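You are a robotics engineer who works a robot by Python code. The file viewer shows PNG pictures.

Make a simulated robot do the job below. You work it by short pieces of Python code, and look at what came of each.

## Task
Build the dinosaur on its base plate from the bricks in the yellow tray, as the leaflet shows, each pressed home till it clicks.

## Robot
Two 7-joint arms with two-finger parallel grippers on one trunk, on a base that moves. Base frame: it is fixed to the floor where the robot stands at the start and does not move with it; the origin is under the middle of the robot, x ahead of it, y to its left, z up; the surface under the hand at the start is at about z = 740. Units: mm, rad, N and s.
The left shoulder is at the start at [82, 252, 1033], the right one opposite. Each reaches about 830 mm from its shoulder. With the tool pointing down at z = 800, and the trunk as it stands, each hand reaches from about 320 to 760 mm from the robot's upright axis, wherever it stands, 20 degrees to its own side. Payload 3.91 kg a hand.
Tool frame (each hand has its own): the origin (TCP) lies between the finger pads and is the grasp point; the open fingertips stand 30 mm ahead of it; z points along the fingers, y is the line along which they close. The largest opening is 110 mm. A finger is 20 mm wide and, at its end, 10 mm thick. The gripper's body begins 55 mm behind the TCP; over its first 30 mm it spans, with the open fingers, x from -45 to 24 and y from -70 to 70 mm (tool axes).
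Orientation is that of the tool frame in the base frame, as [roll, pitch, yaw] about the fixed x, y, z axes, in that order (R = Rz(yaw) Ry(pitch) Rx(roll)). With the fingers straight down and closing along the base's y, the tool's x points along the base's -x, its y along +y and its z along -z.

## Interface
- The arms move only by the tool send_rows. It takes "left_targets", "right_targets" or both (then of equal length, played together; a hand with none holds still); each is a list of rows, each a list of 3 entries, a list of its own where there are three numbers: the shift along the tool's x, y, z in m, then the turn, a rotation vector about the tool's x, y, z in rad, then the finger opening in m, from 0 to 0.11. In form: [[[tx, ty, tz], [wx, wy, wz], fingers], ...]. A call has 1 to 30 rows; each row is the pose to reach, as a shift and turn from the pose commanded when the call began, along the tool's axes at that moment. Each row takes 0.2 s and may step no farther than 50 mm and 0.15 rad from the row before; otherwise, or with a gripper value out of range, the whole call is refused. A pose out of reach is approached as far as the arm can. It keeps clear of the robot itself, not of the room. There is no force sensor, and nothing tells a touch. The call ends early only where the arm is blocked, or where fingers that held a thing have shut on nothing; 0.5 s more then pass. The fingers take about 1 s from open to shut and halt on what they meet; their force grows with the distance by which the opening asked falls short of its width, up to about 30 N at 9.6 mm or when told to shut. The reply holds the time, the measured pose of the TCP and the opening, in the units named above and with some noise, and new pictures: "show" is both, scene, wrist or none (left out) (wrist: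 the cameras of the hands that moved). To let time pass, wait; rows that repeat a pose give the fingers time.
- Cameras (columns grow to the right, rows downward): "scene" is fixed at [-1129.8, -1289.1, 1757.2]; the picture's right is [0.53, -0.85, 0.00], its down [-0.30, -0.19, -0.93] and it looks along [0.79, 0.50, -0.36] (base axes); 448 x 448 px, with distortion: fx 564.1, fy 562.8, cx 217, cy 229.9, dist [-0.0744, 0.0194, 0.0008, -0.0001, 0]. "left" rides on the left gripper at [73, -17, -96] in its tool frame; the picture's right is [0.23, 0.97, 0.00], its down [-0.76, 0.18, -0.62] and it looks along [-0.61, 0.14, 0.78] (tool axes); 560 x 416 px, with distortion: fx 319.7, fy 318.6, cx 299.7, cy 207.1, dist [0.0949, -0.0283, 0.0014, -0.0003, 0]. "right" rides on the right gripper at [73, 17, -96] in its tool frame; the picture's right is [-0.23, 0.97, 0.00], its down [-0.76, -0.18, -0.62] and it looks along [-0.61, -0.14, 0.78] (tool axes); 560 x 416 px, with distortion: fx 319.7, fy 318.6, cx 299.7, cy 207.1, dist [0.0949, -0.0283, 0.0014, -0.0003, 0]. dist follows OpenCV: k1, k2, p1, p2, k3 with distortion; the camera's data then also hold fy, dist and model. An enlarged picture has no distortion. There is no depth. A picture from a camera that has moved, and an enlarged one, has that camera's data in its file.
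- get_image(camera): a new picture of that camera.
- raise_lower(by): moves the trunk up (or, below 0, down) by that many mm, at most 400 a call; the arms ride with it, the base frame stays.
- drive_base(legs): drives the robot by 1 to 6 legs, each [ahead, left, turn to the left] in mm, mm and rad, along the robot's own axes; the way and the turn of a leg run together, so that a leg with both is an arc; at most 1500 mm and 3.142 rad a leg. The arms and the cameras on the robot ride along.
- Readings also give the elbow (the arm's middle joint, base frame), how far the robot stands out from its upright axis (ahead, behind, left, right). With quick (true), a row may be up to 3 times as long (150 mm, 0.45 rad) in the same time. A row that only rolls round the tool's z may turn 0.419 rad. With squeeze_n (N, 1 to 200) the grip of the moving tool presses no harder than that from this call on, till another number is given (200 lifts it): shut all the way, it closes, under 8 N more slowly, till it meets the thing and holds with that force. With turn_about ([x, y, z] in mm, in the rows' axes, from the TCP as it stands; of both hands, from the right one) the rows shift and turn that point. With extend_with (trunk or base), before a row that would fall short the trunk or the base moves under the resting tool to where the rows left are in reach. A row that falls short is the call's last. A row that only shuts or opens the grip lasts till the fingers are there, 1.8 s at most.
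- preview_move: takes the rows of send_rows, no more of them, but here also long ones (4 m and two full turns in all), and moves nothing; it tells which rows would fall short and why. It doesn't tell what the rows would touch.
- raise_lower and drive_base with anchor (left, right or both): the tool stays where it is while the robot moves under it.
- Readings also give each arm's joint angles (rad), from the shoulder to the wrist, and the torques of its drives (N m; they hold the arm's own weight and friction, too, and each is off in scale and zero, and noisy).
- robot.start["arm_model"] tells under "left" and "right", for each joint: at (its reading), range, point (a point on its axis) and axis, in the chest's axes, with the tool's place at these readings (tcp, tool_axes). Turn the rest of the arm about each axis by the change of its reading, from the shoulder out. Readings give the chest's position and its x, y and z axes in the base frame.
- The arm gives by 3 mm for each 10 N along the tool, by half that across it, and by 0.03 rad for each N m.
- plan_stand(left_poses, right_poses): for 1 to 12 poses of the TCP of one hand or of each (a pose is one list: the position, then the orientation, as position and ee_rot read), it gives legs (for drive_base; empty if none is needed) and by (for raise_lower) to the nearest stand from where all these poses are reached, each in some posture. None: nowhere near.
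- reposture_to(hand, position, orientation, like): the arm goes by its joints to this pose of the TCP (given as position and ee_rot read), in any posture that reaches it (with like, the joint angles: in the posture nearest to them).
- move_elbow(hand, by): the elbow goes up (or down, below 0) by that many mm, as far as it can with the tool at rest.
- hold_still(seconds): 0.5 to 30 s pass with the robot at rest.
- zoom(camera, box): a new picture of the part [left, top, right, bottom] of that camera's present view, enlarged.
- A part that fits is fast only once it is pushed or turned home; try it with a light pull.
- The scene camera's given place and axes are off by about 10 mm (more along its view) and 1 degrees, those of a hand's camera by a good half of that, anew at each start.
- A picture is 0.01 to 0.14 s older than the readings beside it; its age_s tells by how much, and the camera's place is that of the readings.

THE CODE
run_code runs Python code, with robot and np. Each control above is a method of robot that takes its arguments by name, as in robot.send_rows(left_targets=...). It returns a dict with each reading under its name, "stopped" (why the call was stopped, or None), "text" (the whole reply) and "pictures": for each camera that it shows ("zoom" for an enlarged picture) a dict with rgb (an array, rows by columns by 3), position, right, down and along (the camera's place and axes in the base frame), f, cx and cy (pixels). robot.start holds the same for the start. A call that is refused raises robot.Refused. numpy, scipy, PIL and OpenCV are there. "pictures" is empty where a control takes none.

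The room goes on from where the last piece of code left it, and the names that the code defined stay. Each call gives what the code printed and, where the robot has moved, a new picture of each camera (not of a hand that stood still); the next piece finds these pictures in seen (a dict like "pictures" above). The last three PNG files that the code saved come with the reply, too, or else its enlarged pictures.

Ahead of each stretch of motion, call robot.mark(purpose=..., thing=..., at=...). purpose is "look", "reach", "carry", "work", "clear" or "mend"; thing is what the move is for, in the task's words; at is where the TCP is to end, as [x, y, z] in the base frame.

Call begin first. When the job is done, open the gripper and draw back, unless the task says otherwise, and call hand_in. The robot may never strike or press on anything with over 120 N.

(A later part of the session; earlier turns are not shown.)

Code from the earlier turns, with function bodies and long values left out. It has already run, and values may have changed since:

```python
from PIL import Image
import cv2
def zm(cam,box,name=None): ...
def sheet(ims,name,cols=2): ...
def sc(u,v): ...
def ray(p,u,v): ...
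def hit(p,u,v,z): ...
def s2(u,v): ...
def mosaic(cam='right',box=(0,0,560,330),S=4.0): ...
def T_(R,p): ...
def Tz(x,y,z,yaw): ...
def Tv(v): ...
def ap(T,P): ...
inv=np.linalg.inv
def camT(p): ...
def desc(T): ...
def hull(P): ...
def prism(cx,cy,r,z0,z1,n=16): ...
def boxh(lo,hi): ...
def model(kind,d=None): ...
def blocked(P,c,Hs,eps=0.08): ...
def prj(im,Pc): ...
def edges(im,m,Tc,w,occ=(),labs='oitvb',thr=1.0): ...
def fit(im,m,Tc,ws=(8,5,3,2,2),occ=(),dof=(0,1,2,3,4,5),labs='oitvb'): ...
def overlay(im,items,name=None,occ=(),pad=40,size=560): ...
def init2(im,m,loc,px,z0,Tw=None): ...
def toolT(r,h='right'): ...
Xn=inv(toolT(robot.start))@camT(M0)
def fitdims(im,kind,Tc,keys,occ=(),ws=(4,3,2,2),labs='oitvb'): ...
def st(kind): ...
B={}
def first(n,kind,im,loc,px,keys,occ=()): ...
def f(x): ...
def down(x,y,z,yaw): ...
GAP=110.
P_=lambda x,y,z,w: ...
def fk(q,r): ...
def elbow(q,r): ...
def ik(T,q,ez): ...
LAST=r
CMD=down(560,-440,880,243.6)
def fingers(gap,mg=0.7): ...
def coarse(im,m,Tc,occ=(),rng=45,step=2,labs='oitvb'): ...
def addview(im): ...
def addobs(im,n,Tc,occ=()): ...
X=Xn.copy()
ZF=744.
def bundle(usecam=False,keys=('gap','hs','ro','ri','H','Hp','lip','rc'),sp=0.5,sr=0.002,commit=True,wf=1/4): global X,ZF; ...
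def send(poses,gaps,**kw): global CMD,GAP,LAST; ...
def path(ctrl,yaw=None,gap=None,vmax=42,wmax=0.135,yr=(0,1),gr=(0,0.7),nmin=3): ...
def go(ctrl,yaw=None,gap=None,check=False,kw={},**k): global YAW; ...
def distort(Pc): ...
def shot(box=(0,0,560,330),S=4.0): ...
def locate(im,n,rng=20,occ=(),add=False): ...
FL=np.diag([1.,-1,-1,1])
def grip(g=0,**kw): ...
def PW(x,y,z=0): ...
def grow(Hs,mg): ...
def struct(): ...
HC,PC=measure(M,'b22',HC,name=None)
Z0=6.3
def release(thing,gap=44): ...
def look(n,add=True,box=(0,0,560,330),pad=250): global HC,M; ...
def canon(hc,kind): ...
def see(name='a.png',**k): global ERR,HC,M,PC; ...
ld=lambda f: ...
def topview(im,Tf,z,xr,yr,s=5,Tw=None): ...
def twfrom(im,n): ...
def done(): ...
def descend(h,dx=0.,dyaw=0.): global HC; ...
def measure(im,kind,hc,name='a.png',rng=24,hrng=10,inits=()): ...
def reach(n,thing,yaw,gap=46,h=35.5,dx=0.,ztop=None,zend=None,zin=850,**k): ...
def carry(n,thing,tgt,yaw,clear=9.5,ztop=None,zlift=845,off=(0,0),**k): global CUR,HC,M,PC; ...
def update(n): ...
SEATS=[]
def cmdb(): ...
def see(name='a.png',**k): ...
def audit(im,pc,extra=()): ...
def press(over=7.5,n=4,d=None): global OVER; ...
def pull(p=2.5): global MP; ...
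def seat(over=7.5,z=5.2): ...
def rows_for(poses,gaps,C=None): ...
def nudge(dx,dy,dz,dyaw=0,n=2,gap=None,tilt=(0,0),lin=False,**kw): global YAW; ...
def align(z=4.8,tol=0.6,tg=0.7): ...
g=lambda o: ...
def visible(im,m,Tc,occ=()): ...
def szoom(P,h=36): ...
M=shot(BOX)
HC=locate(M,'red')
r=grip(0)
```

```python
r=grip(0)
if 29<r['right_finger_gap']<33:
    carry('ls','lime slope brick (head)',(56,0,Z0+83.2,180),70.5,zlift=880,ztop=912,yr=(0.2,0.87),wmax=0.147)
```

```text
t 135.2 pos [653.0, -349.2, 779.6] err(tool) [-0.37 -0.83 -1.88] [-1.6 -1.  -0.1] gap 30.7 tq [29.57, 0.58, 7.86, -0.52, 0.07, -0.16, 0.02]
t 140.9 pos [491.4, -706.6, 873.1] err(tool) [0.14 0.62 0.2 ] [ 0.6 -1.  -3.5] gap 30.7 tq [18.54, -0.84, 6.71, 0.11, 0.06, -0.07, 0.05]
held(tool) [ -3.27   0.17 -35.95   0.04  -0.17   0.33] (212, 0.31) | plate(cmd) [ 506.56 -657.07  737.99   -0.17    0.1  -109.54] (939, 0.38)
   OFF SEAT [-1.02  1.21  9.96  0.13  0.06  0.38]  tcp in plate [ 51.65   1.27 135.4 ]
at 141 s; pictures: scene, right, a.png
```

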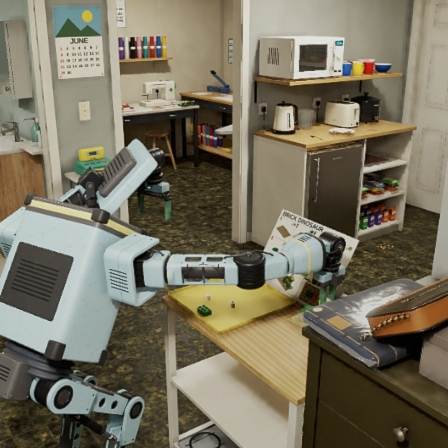

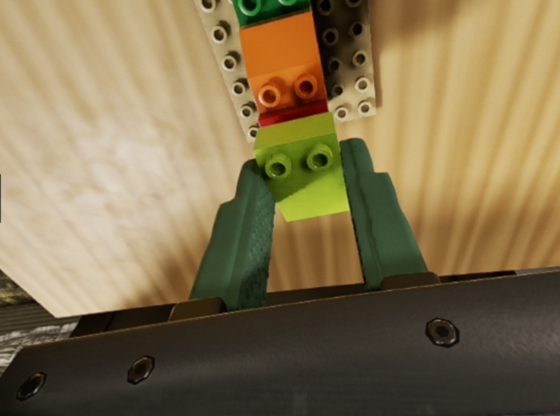

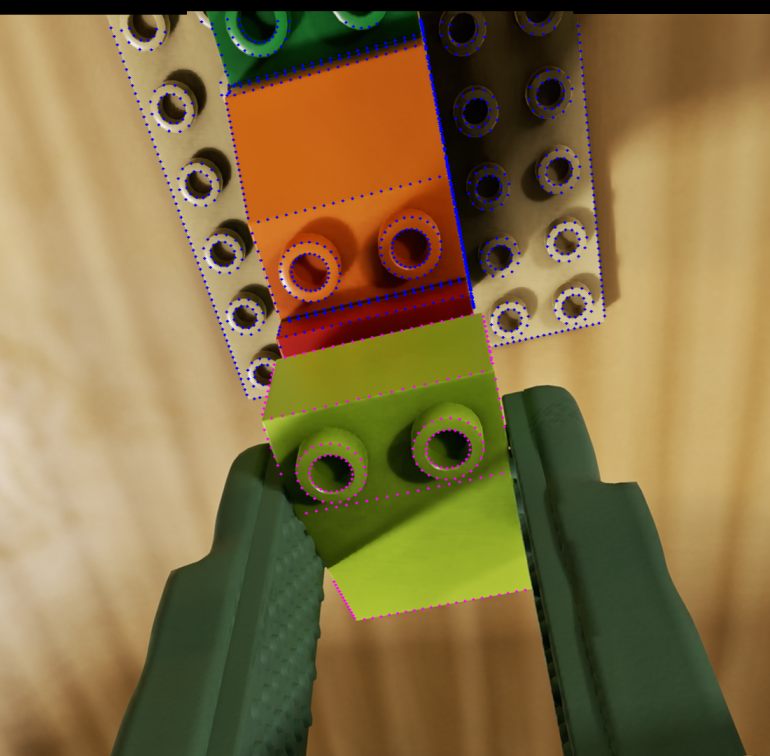

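```python
seat(9)
```

```text
t 141.6 pos [490.4, -706.4, 868.7] err(tool) [ 1.02  0.8  -0.16] [ 0.6 -1.   1.9] gap 30.7 tq [18.4, -0.58, 6.76, 0.1, 0.07, -0.07, 0.03]
held(tool) [ -3.26   0.14 -35.94  -0.03  -0.16   0.31] (217, 0.31) | plate(cmd) [ 506.73 -657.71  739.22   -0.11    0.12 -109.43] (814, 0.38)
   OFF SEAT [-0.57 -0.35  3.99  0.14  0.04 -0.14]  tcp in plate [ 52.09  -0.25 129.42]
t 142.6 pos [489.2, -706.5, 863.9] err(tool) [ 0.91 -0.53 -8.75] [-8.6 -1.   0.9] gap 30.7 tq [7.53, -1.38, 2.95, -0.53, 0.23, -0.42, -0.01]
held(tool) [ -3.26   0.16 -35.94   0.04  -0.19   0.32] (215, 0.38) | plate(cmd) [ 506.31 -657.49  729.86   -0.52    0.16 -109.56] (781, 0.37)
   OFF SEAT [-0.17 -0.18  0.    0.48  0.03  0.  ]  tcp in plate [ 52.47  -0.33 125.43]
t 143.6 pos [489.7, -707.5, 866.6] err(tool) [0.14 0.28 0.05] [ 2.6 -4.   0.9] gap 30.7 tq [19.26, -1.32, 7.1, -0.02, 0.09, -0.11, 0.03]
held(tool) [ -3.26   0.15 -35.93   0.04  -0.19   0.32] (213, 0.39) | plate(cmd) [ 506.5  -657.68  741.26   -0.36    0.06 -109.58] (780, 0.36)
   OFF SEAT [-0.13 -0.15  0.02  0.32  0.13  0.02]  tcp in plate [ 52.57  -0.2  125.45]
HOLDS [ 0.04  0.03  0.02 -0.16  0.1   0.02] [0.1  0.13 0.01] camera rose 2.2
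t 144.2 pos [489.5, -707.1, 864.2] err(tool) [ 0.44 -0.04 -0.05] [ 2.6 -2.   0.9] gap 30.7 tq [18.93, -1.46, 7.36, -0.38, 0.12, -0.12, -0.04]
at 144 s; pictures: scene, right, a.png, b.png, c.png
```

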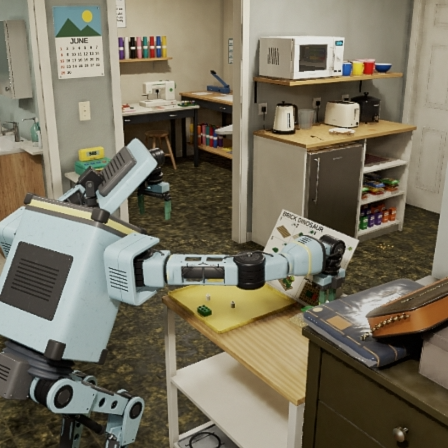

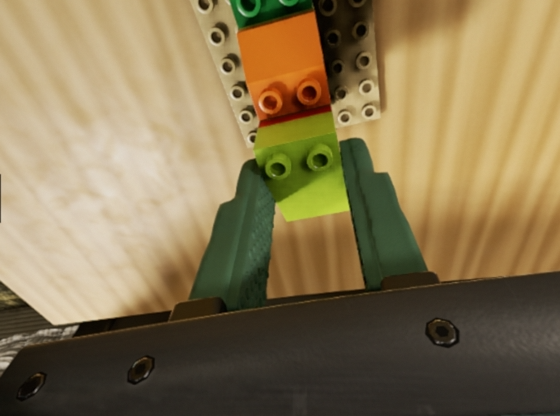

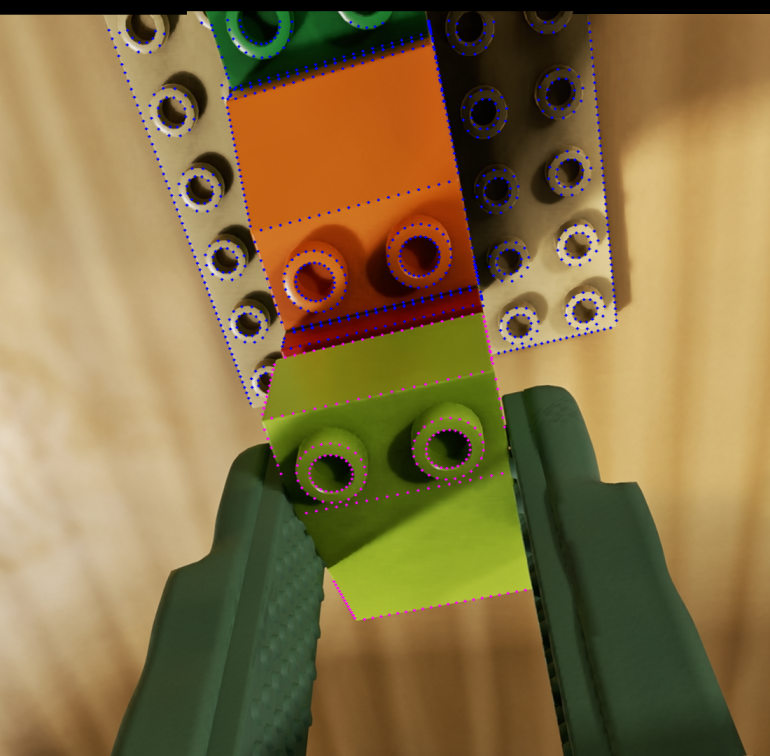

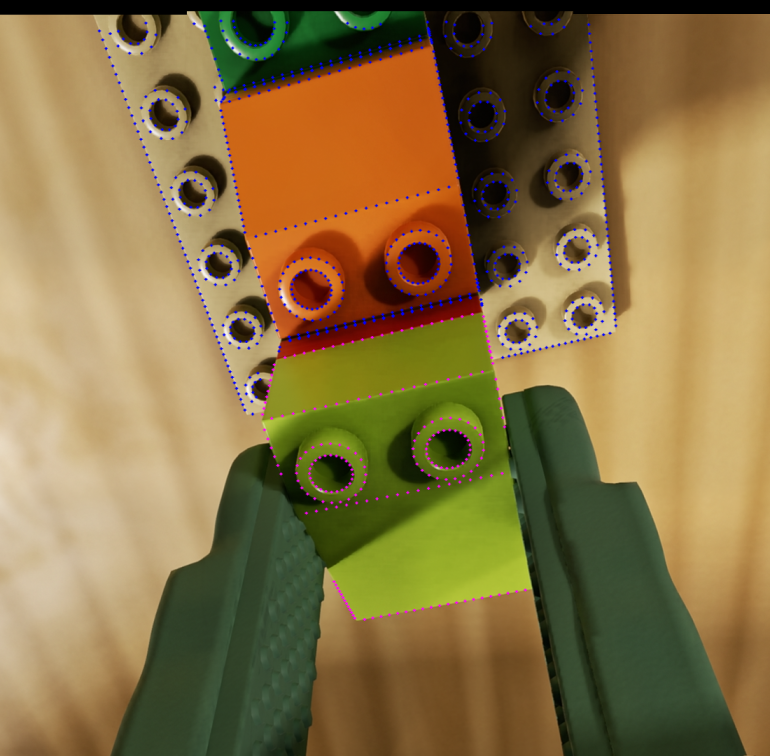

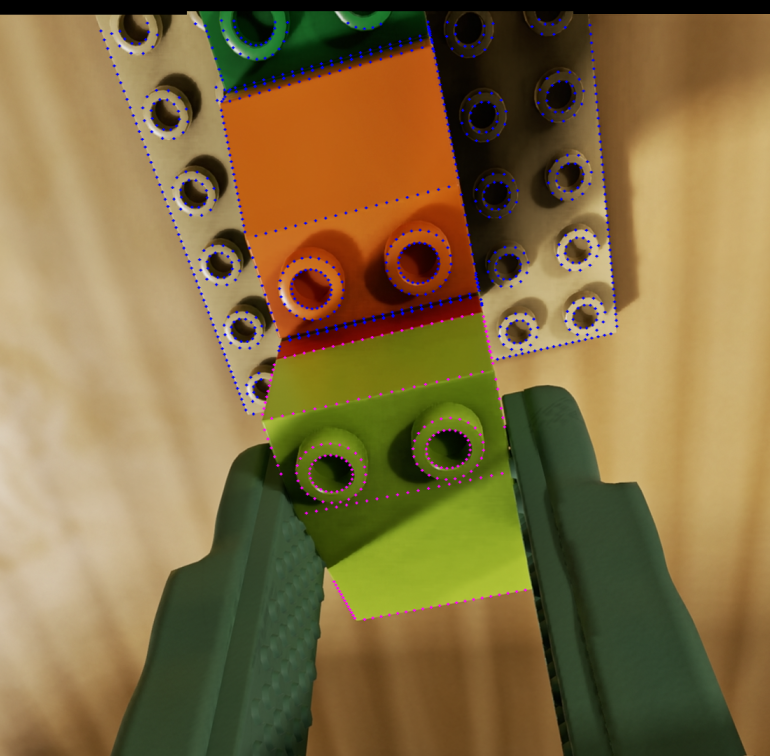

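```python
done(); SEATS.clear()
release('lime slope brick (head)',44)
B['w1']['T']=Tz(468.2,-354.7,ZF,0)
reach('w1','first white round brick (horn)',160.5,gap=32,h=35,ztop=915,zin=860,yr=(0.28,0.82),gr=(0.35,0.65))
look('w1')
```

```text
plate by command [ 506.5  -657.68  738.76   -0.36    0.06 -109.58]
t 144.8 pos [489.5, -707.1, 864.3] err(tool) [ 0.44 -0.04 -0.15] [ 2.6 -2.   0.9] gap 43.9 tq [18.62, -1.25, 6.6, -0.43, 0.08, -0.12, 0.02]
t 150.2 pos [468.0, -355.4, 779.4] err(tool) [-0.05 -0.73 -1.18] [ 2.6 -3.   1.3] gap 31.8 tq [18.1, 1.04, 8.94, 0.2, 0.03, -0.05, 0.03]
w1 world [ 468.63 -355.22  742.71   -0.      0.      0.  ] tool [  -0.43   -0.47  -36.69    0.2     0.11 -160.43] (103, 0.25)
at 150 s; pictures: scene, right, a.png
```

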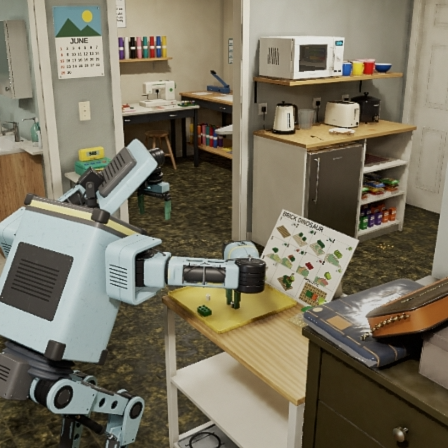

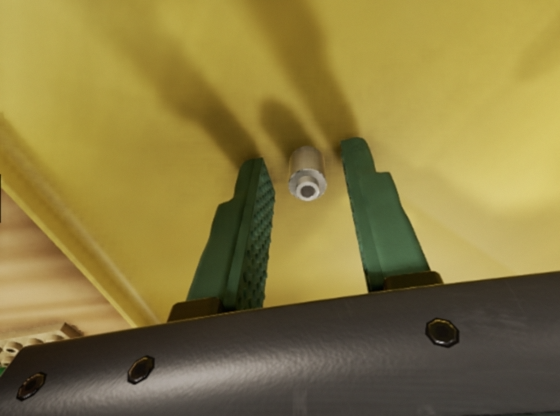

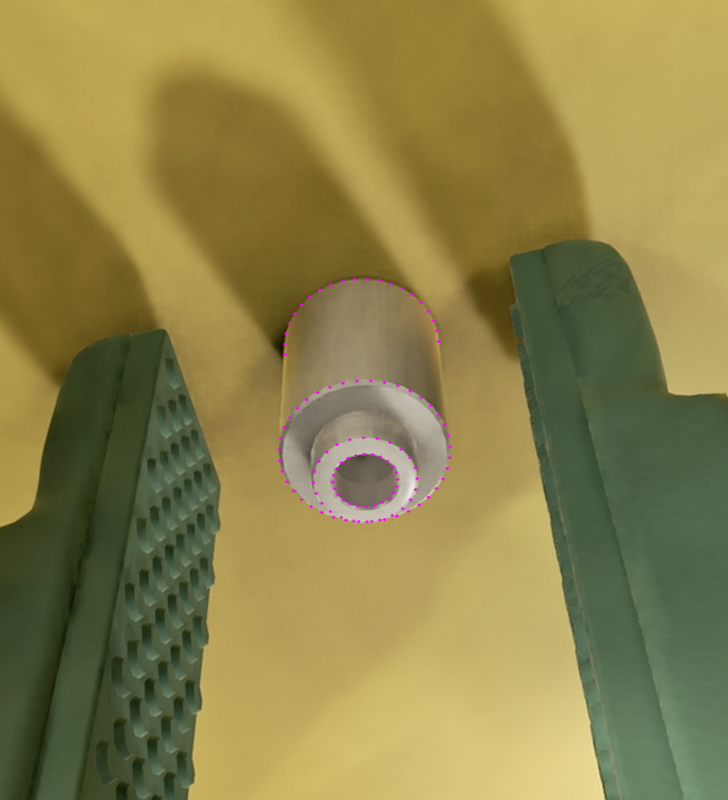

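```python
def cylfix():
    global HC,M
    M=shot((260,135,354,205),6.0); Tt=camT(M)@inv(Xn); hs=[Tt[2,3]-743.98,LAST['right_position'][2]-ZF,CMD[2,3]-ZF]
    m=model('cyl'); Tc=coarse(M,m,canon(HC,'cyl'),M['occ'],rng=20); Tc,q=fit(M,m,Tc,occ=M['occ'],dof=(0,1,2),ws=(6,4,3,2)); p=desc(FL@X@Tc); print('h estimates',np.round(hs,2),'free',p,q)
    h=0.5*hs[0]+0.15*hs[1]+0.15*hs[2]-0.2*p[2]
    t=X@Tc; c=X[:3,3]; a=ap(t,[0,0,16]); t[:3,3]+=(a-c)*(h-t[2,3])/(a-c)[2]
    HC,q=fit(M,m,inv(X)@t,occ=M['occ'],dof=(0,1),ws=(4,3,3)); print('fixed',desc(FL@X@HC),q)
    T5,q=fit(M,m,HC,occ=M['occ'],dof=(0,1,3,4),ws=(4,3,3)); print('tilt',desc(FL@X@T5),q)
    overlay(M,[(m,HC)],'a.png',M['occ'],pad=80,size=600)
r=grip(0); cylfix()
```

```text
t 150.8 pos [469.0, -356.7, 779.9] err(tool) [-1.42 -1.62 -1.68] [-4.6  4.   4.3] gap 14.3 tq [18.08, 0.33, 9.06, -0.06, 0.05, -0.11, 0.02]
h estimates [37.29 36.68 35.  ] free [  0.92   0.05 -35.66  -0.15  -0.17   0.  ] (85, 0.4)
fixed [  0.31   0.19 -36.53  -0.15  -0.17   0.  ] (85, 0.63)
tilt [  0.18   0.31 -36.53   0.14   0.2    0.  ] (86, 0.33)
at 151 s; pictures: scene, right, a.png
```

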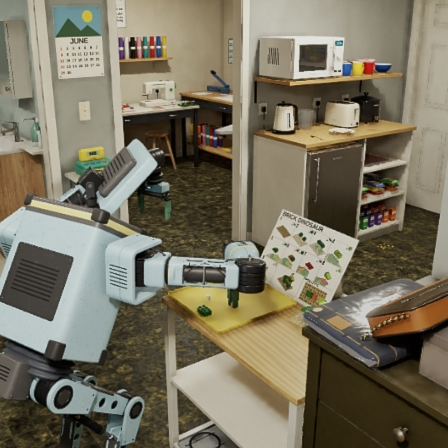

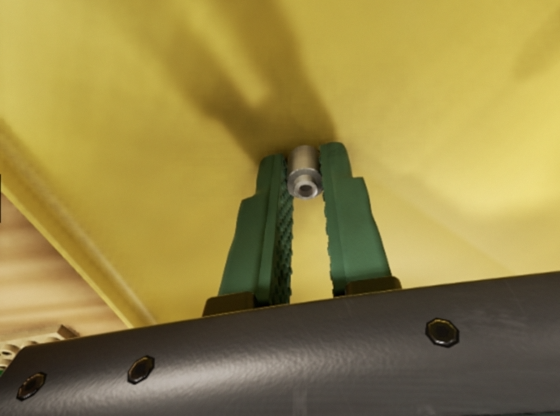

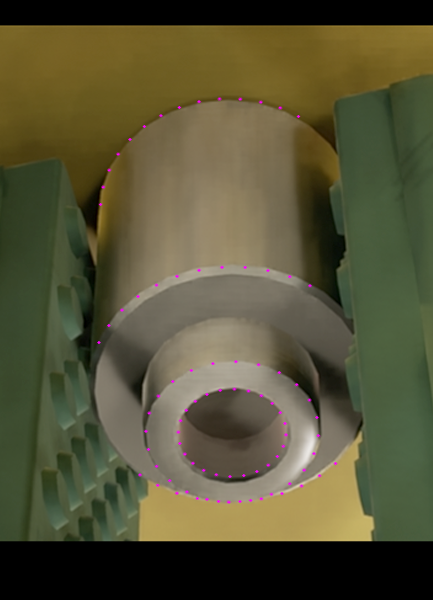

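```python
def measure(im,kind,hc,name='a.png',rng=24,hrng=10,inits=()):
    m=model(kind); cyl=kind=='cyl'
    hc,q=fit(im,m,hc,occ=im['occ'],dof=(0,1),ws=(5,4,3,2))
    hf,qf=fit(im,m,hc,occ=im['occ'],dof=(0,1,2),ws=(3,2)); ht,qt=fit(im,m,hc,occ=im['occ'],dof=(0,1,3,4),ws=(3,2))
    print('   free',desc(FL@X@hf),qf,'tilt',desc(FL@X@ht),qt)
    s=struct(); occ=im['occ']+[(hc,grow(m['H'],0.7))]; best=None
    for p0 in [inv(im['Tw'])@B['plate']['T']]+list(inits):
        pc=coarse(im,s,p0,occ,rng=rng); pc,q2=fit(im,s,pc,occ=occ,ws=(8,6,4,3,2,2)); sc_=q2[0]/(q2[1]+0.5)
        if best is None or sc_>best[0]: best=(sc_,pc,q2)
    _,pc,q2=best
    print('held(tool)',desc(FL@X@hc),q,'| plate(cmd)',desc(im['cmd']@X@pc),q2)
    o=im['rgb'].copy()
    for mm,T,oc,col in((m,hc,im['occ'],(255,0,255)),(s,pc,occ,(0,0,255))):
        for u,v in prj(im,ap(T,mm['P'][visible(im,mm,T,oc)])): cv2.circle(o,(int(u*16),int(v*16)),18,col,-1,cv2.LINE_AA,4)
    Image.fromarray(o[:900,100:1100]).save(name)
    return hc,pc
carry('w1','first white round brick (horn)',(40,8,Z0+102.4,-90),160.5,zlift=890,ztop=930)
```

```text
t 154.7 pos [500.7, -696.9, 895.1] err(tool) [ 0.63  0.8  -1.77] [-0.6  2.   4.3] gap 14.2 tq [18.8, -3.6, 6.76, -0.44, 0.11, -0.09, 0.01]
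   free [  0.32   0.16 -36.44  -0.15  -0.17   0.  ] (83, 0.45) tilt [  0.14   0.31 -36.53   0.19   0.19   0.  ] (83, 0.37)
held(tool) [  0.26   0.18 -36.53  -0.15  -0.17   0.  ] (83, 0.48) | plate(cmd) [ 508.12 -658.87  737.05    0.12   -0.14 -109.25] (1307, 0.41)
   OFF SEAT [-0.37 -1.85 10.94 -0.29  0.29 -0.25]  tcp in plate [ 39.54   6.48 156.17]
at 155 s; pictures: scene, right, a.png
```

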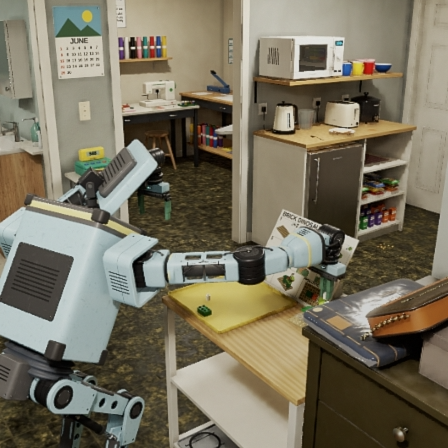

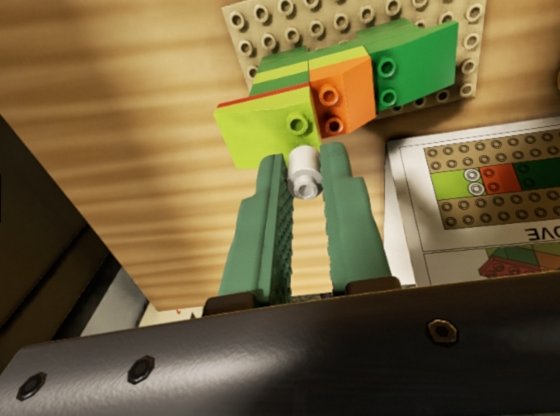

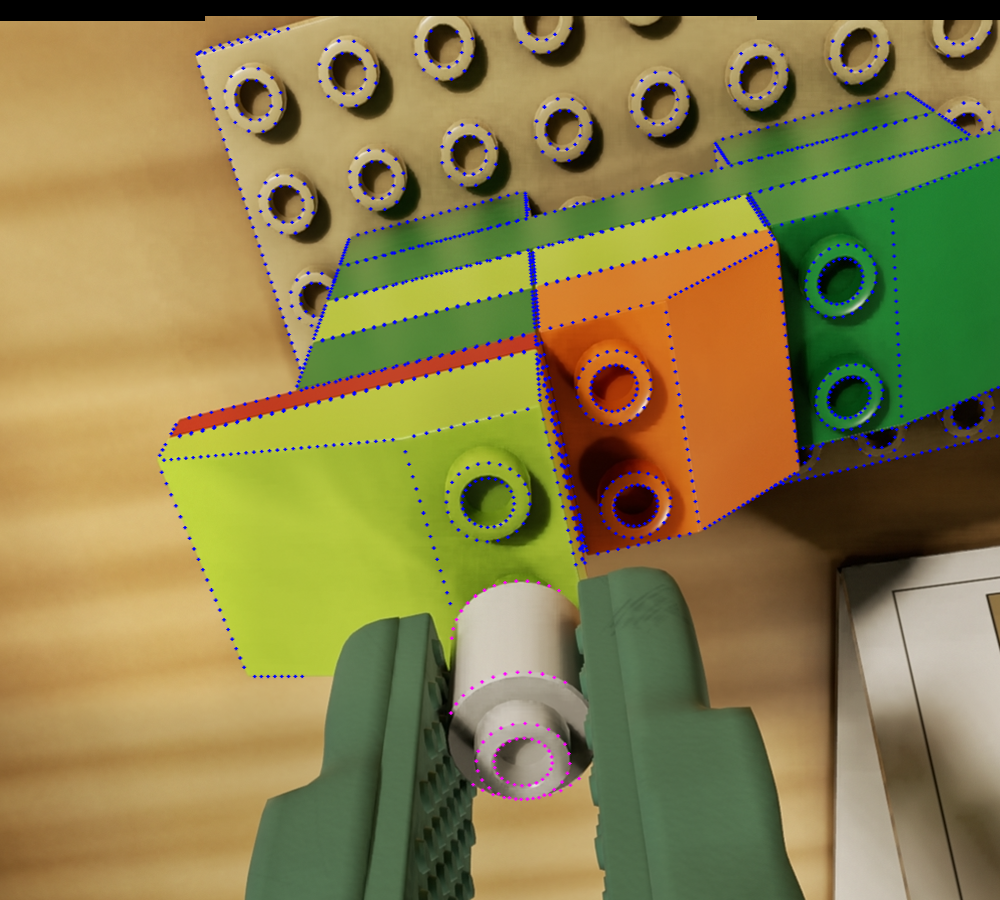

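```python
seat(5.0,z=5.6)
```

```text
t 155.6 pos [503.2, -699.6, 888.8] err(tool) [-0.77 -0.53 -0.81] [-2.6  2.   4.3] gap 14.2 tq [18.87, -3.29, 6.51, -0.24, 0.08, -0.05, 0.0]
   free [  0.4    0.15 -36.33  -0.15  -0.17   0.  ] (84, 0.43) tilt [  0.14   0.31 -36.53   0.19   0.2    0.  ] (84, 0.36)
held(tool) [  0.27   0.18 -36.53  -0.15  -0.17   0.  ] (84, 0.45) | plate(cmd) [ 509.14 -657.91  737.45    0.13   -0.19 -109.25] (1261, 0.44)
   OFF SEAT [ 1.35 -0.63  5.16 -0.3   0.34 -0.25]  tcp in plate [ 41.3    7.72 150.39]
t 156.5 pos [502.2, -699.1, 882.7] err(tool) [ 0.77 -1.31 -5.01] [-1.6  1.   5.3] gap 14.2 tq [12.3, -3.08, 4.41, -0.09, 0.32, -0.14, 0.02]
   free [  0.57   0.12 -36.09  -0.15  -0.17   0.  ] (84, 0.36) tilt [  0.11   0.36 -36.53   0.3    0.28   0.  ] (84, 0.32)
held(tool) [  0.27   0.18 -36.53  -0.15  -0.17   0.  ] (84, 0.44) | plate(cmd) [ 508.42 -658.19  732.72   -0.07   -0.16 -109.33] (1230, 0.44)
   OFF SEAT [-0.16  0.05 -0.36 -0.11  0.31 -0.16]  tcp in plate [ 39.76   8.28 144.87]
t 157.5 pos [503.4, -698.4, 885.5] err(tool) [-0.13 -0.24 -0.31] [-2.6  4.   5.3] gap 14.2 tq [20.77, -3.08, 6.76, -0.43, 0.04, -0.18, -0.02]
   free [  0.53   0.12 -36.15  -0.15  -0.17   0.  ] (82, 0.39) tilt [  0.12   0.34 -36.53   0.27   0.25   0.  ] (82, 0.34)
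held(tool) [  0.27   0.18 -36.53  -0.15  -0.17   0.  ] (82, 0.43) | plate(cmd) [ 508.58 -660.12  739.41    0.34   -1.1  -109.41] (1277, 0.42)
   OFF SEAT [-0.15  0.08 -0.24 -0.51  1.25 -0.09]  tcp in plate [ 40.37   8.56 144.99]
CHECK [ 0.    0.03  0.12 -0.41  0.94  0.07] [0.61 0.28 0.12] camera rose 2.9
at 158 s; pictures: scene, right, a.png, b.png, c.png
```

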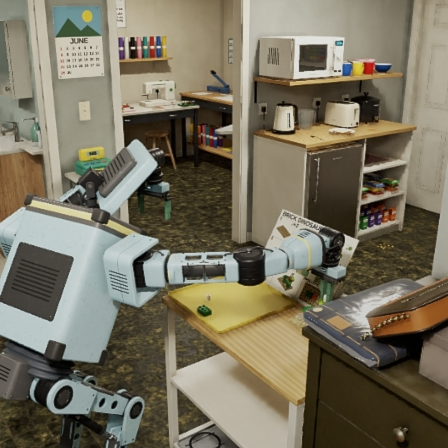

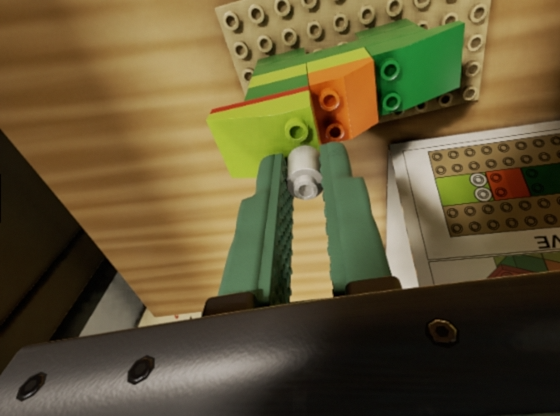

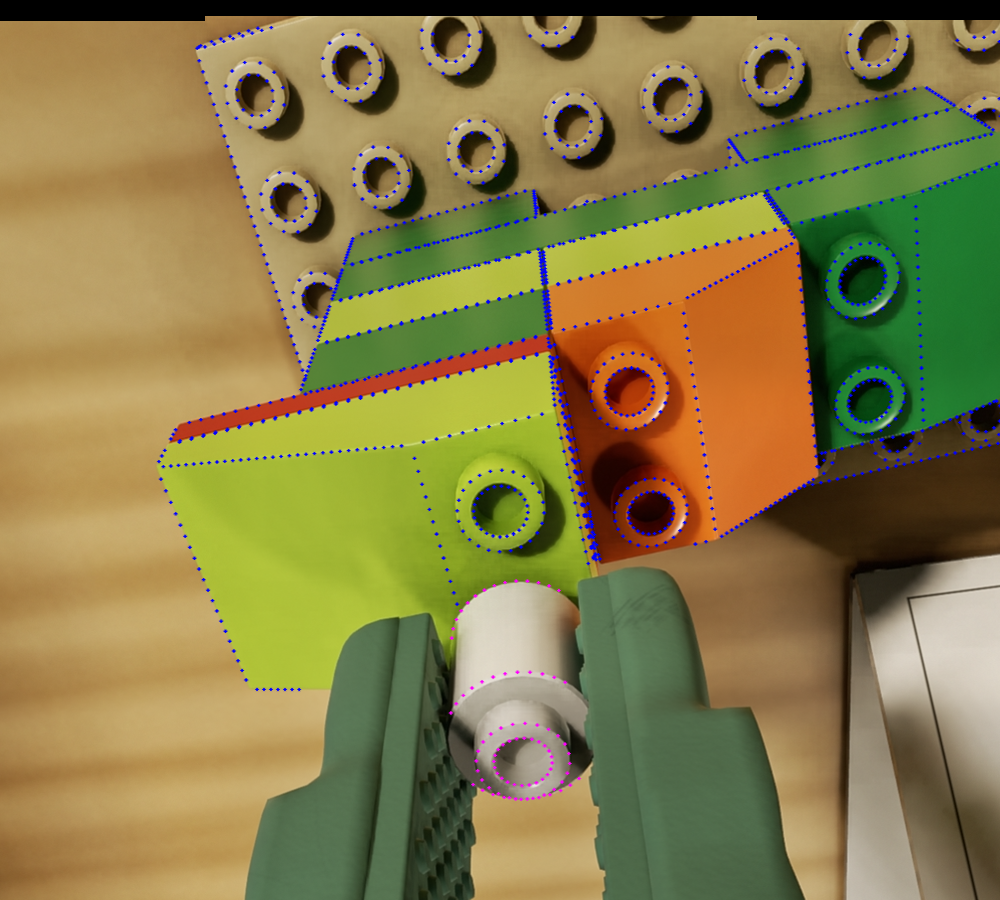

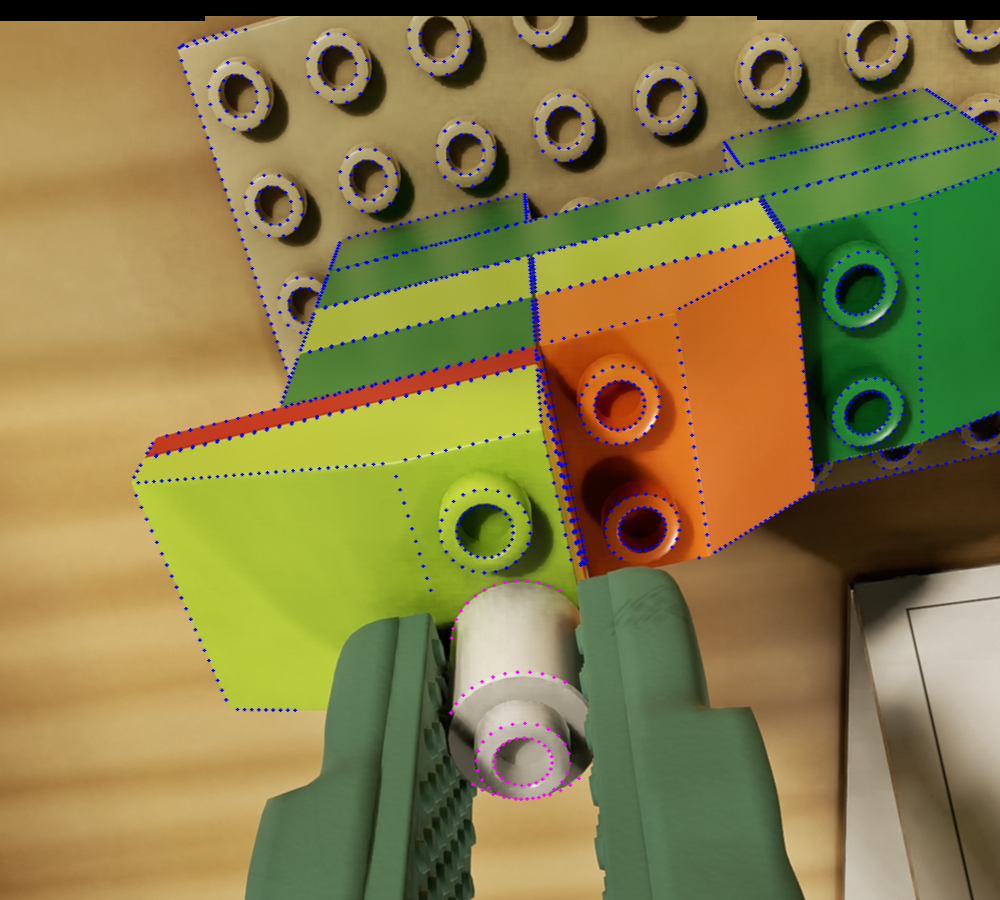

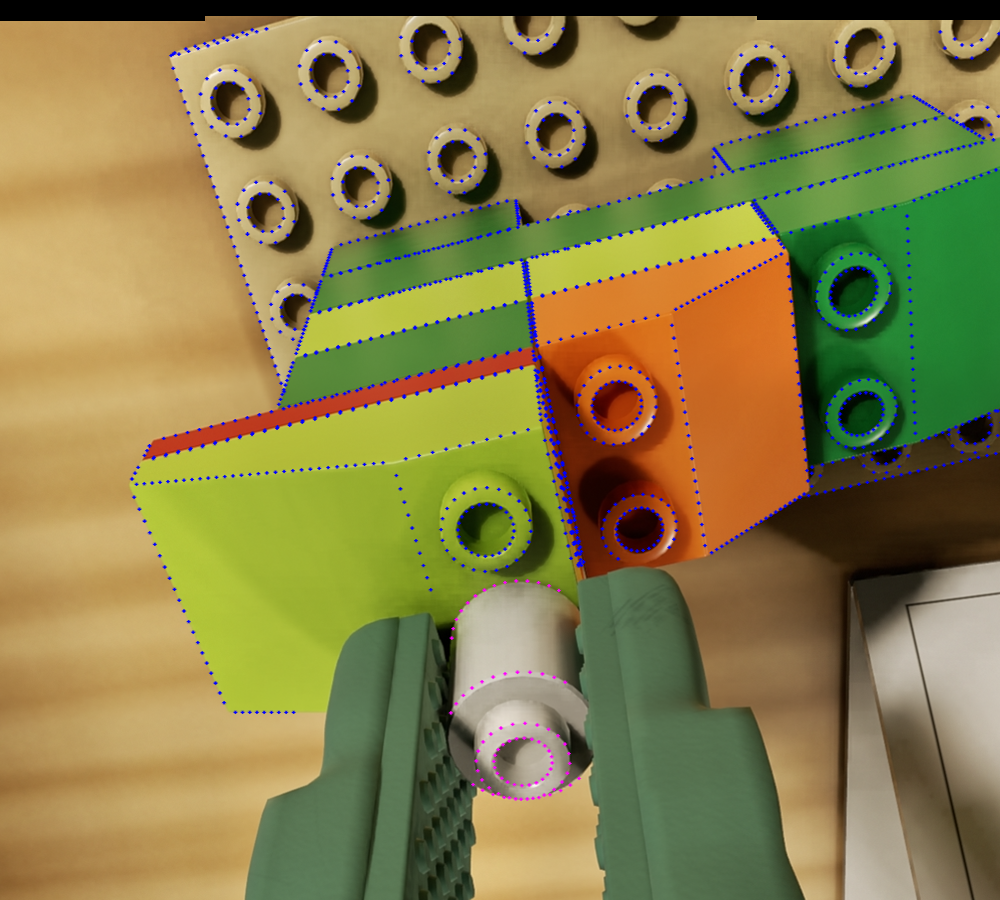

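```python
robot.mark(purpose='work',thing=CUR['thing']+': set down and press square',at=(CMD[:3,3]-[0,0,2.5]).tolist())
nudge(0,0,-6.0,n=3); see('a.png',inits=[HC@inv(CUR['T'])])
```

```text
t 158.3 pos [503.4, -697.9, 884.0] err(tool) [ 0.04  0.23 -4.81] [-2.6  2.   5.3] gap 14.2 tq [14.96, -2.3, 5.4, 0.11, 0.24, -0.13, 0.05]
   free [  0.56   0.12 -36.09  -0.15  -0.17   0.  ] (84, 0.37) tilt [  0.11   0.35 -36.53   0.29   0.27   0.  ] (84, 0.37)
held(tool) [  0.27   0.18 -36.53  -0.15  -0.17   0.  ] (84, 0.44) | plate(cmd) [ 508.58 -658.35  734.19    0.05   -0.2  -109.36] (1237, 0.43)
   OFF SEAT [-0.18  0.09 -0.38 -0.22  0.35 -0.14]  tcp in plate [ 39.76   8.39 144.85]
at 158 s; pictures: scene, a.png
```

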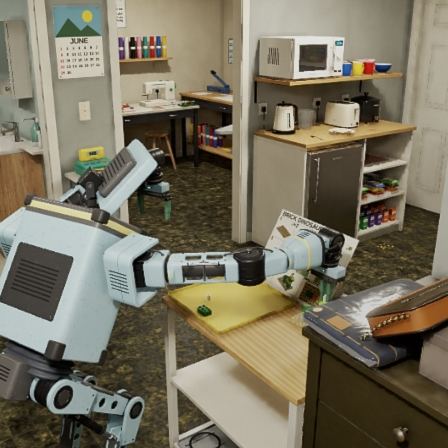

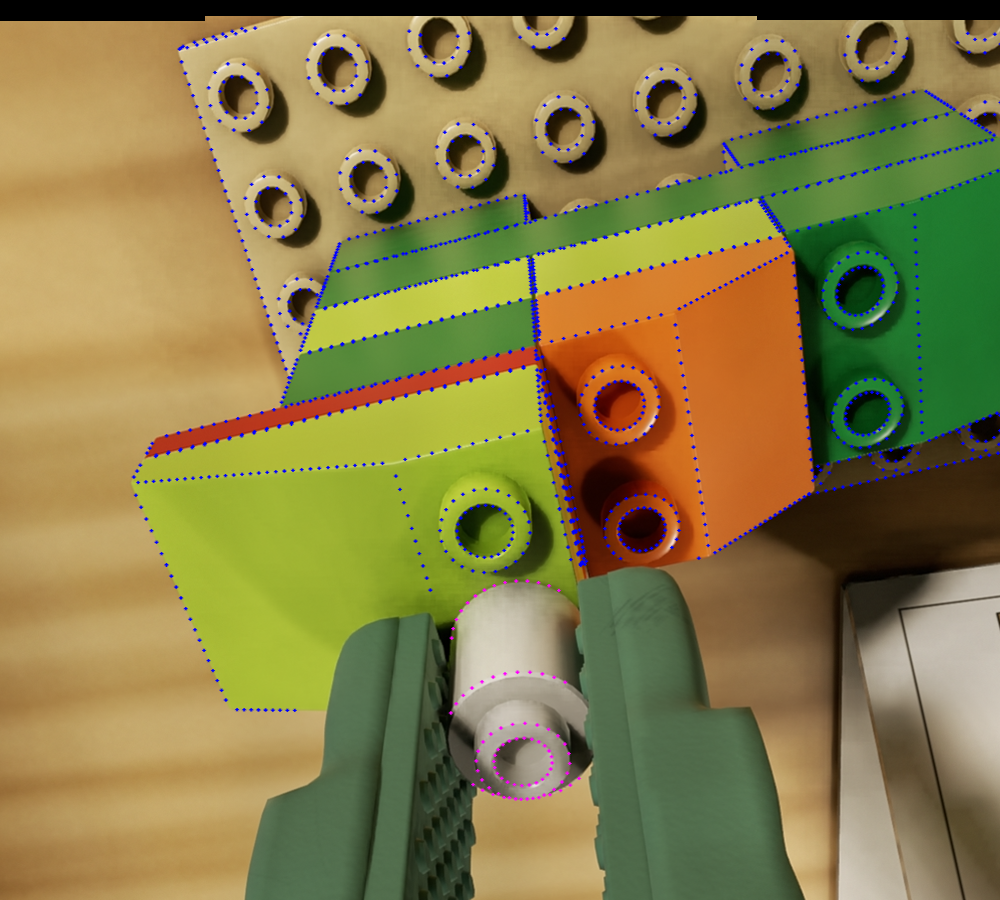

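```python
done(); SEATS.clear()
def easeoff(thing,up=3.6,gap=32):
    T=CMD.copy(); T[2,3]+=up; robot.mark(purpose='clear',thing=thing,at=T[:3,3].tolist()); send([T,T.copy()],[GAP,gap])
easeoff('first white round brick (horn)')
if LAST['right_finger_gap']>26:
    B['w2']['T']=Tz(469.1,-245.6,ZF,0)
    reach('w2','second white round brick (horn)',160.6,gap=32,h=35.5,ztop=930,zin=860)
    look('w2')
```

```text
plate by command [ 508.58 -658.35  734.19    0.05   -0.2  -109.36]
t 159.0 pos [502.9, -698.1, 883.5] err(tool) [ 0.44 -0.13 -0.71] [-1.6  2.   5.3] gap 32.4 tq [20.02, -2.6, 6.54, -0.58, 0.07, -0.2, -0.02]
t 163.4 pos [469.0, -245.3, 778.0] err(tool) [0.19 0.25 0.72] [ 0.6 -1.  -1. ] gap 32.4 tq [21.29, 0.2, 8.66, 0.31, 0.01, -0.09, 0.06]
w2 world [ 468.93 -247.63  742.17    0.      0.      0.  ] tool [  -0.67    2.2   -35.83    0.05    0.04 -160.66] (106, 0.29)
at 163 s; pictures: scene, right, a.png
```

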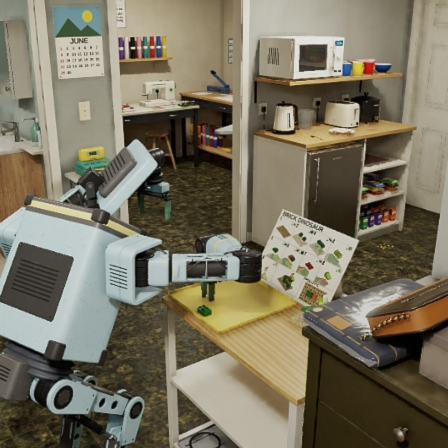

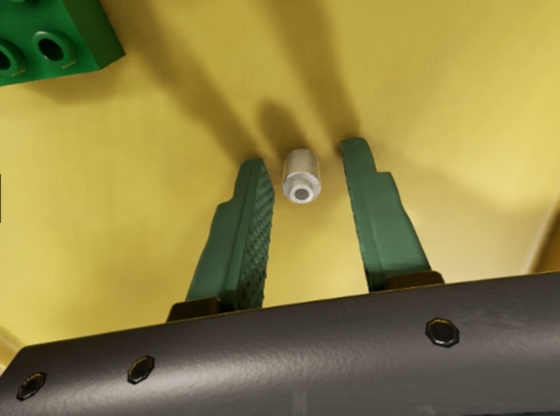

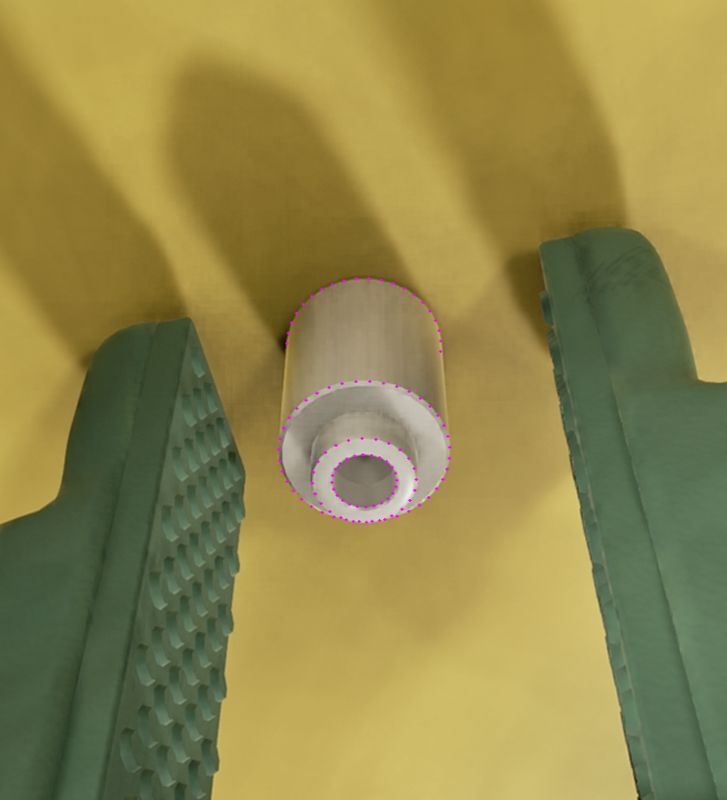

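```python
T=CMD@Tv([-0.5,-1.9,0,0,0,0]); r=send([T,T.copy()],[27,0])
h=X@HC; h[1,3]=-0.2; h[0,3]+=0.5; HC=inv(X)@h
cylfix()
```

```text
t 164.1 pos [469.2, -245.7, 779.4] err(tool) [ 0.37  1.84 -0.68] [ 0.6 -3.  -1. ] gap 14.8 tq [20.75, 0.8, 8.69, -0.05, 0.02, -0.05, 0.04]
h estimates [36.31 36.18 35.5 ] free [ -0.48   0.24 -35.91  -0.03  -0.06   0.  ] (86, 0.46)
fixed [ -0.59   0.26 -36.09  -0.03  -0.06   0.  ] (88, 0.42)
tilt [ -0.59   0.24 -36.09  -0.1   -0.05   0.  ] (88, 0.5)
at 164 s; pictures: scene, right, a.png
```

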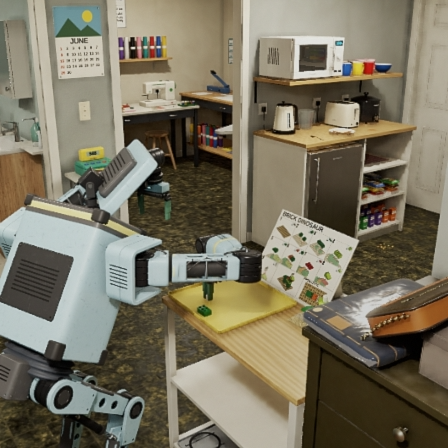

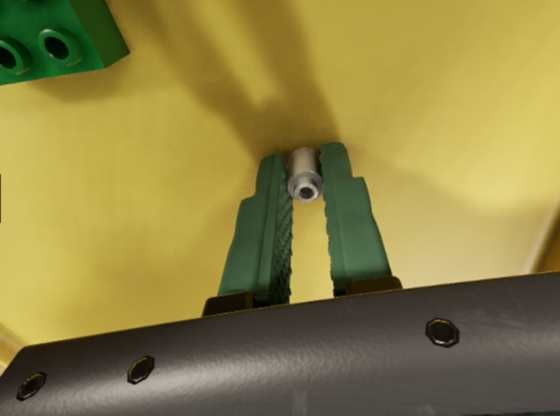

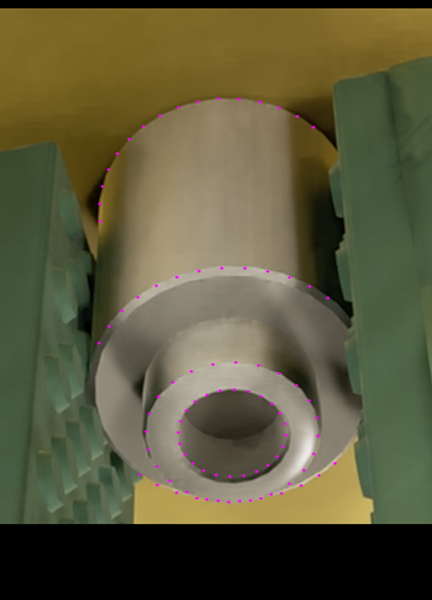

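```python
carry('w2','second white round brick (horn)',(40,-8,Z0+102.4,-90),160.65,zlift=885,ztop=936,off=(0,-4))
```

```text
t 168.8 pos [485.5, -691.8, 894.2] err(tool) [-1.9   0.49 -1.31] [ 0.6 -3.  -0.1] gap 14.8 tq [17.47, -2.88, 7.36, 0.13, 0.01, -0.12, 0.04]
   free [ -0.49   0.22 -35.86  -0.03  -0.06   0.  ] (85, 0.31) tilt [ -0.63   0.24 -36.09  -0.06  -0.08   0.  ] (85, 0.41)
held(tool) [ -0.63   0.25 -36.09  -0.03  -0.06   0.  ] (85, 0.38) | plate(cmd) [ 507.72 -656.73  737.69   -0.24    0.03 -109.57] (1372, 0.41)
   OFF SEAT [ 1.17 -2.95 10.39  0.18  0.    0.22]  tcp in plate [ 40.9  -11.74 155.17]
at 169 s; pictures: scene, right, a.png
```

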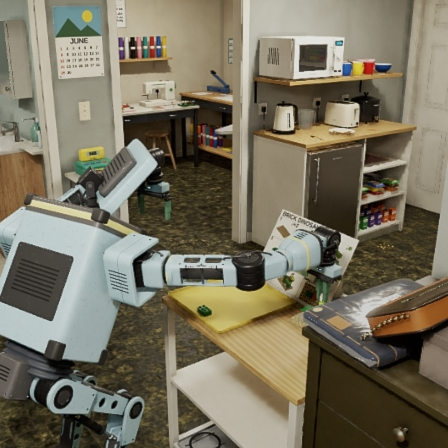

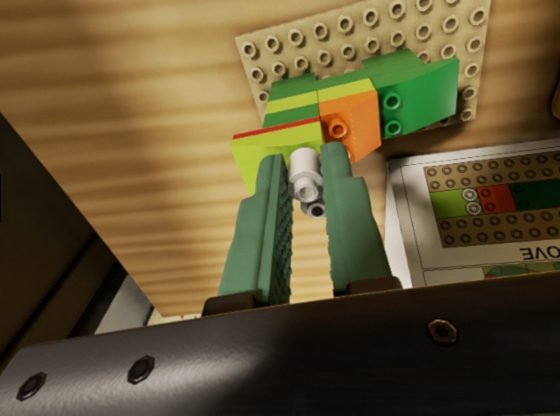

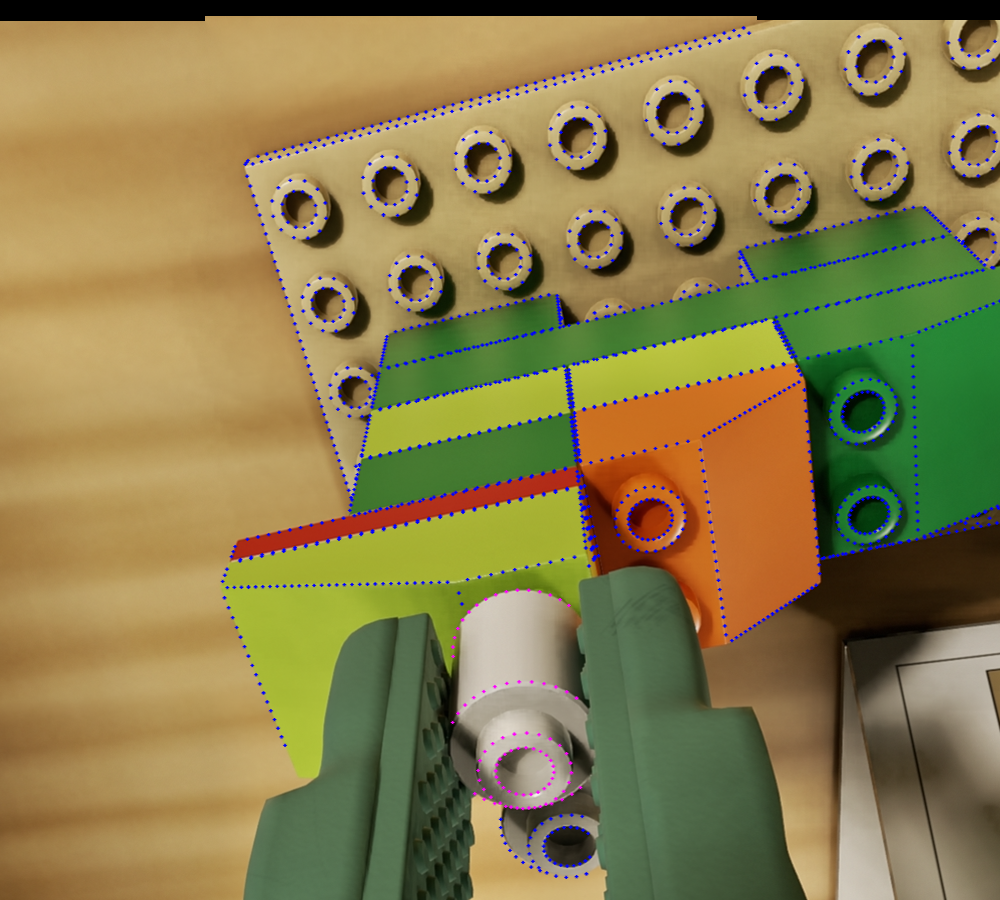

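```python
def pull(p=2.2):
    global MP
    e0=ERR.copy(); MP=M
    robot.mark(purpose='work',thing=CUR['thing']+': light pull to check',at=(CMD[:3,3]+[0,0,OVER]).tolist())
    nudge(0,0,OVER+p,n=3); see('c.png',inits=[PC]); print('change',(ERR-e0).round(2),'camera rose',(M['position']-MP['position'])[2].round(1))
ERR[1]+=0.4; ERR[0]*=0.7
seat(5.0,z=5.5)
```

```text
t 169.5 pos [486.9, -690.6, 887.8] err(tool) [-0.28  1.27  0.2 ] [ 0.6 -1.  -0.1] gap 14.8 tq [17.97, -1.86, 7.14, 0.12, 0.02, -0.07, 0.03]
   free [ -0.5    0.22 -35.87  -0.03  -0.06   0.  ] (87, 0.31) tilt [ -0.62   0.26 -36.09  -0.    -0.11   0.  ] (87, 0.33)
held(tool) [ -0.63   0.25 -36.09  -0.03  -0.06   0.  ] (88, 0.36) | plate(cmd) [ 507.62 -657.59  738.23   -0.12    0.03 -109.61] (1354, 0.42)
   OFF SEAT [-0.49 -0.32  4.98  0.07  0.    0.26]  tcp in plate [ 39.24  -9.04 149.77]
t 170.5 pos [488.3, -689.8, 885.7] err(tool) [-0.98  2.71 -7.85] [ 0.6 -9.  -3.1] gap 14.8 tq [6.16, -0.28, 2.42, -0.41, 0.04, -0.2, -0.01]
   free [ -0.49   0.2  -35.84  -0.03  -0.06   0.  ] (86, 0.31) tilt [ -0.64   0.28 -36.09   0.1   -0.09   0.  ] (86, 0.36)
held(tool) [ -0.64   0.24 -36.09  -0.03  -0.06   0.  ] (86, 0.36) | plate(cmd) [ 507.03 -657.73  729.35   -0.67    0.06 -109.63] (1329, 0.44)
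   OFF SEAT [-0.67 -0.51  3.66  0.61 -0.03  0.28]  tcp in plate [ 39.06  -9.57 148.43]
at 171 s; pictures: scene, right, a.png, b.png
```

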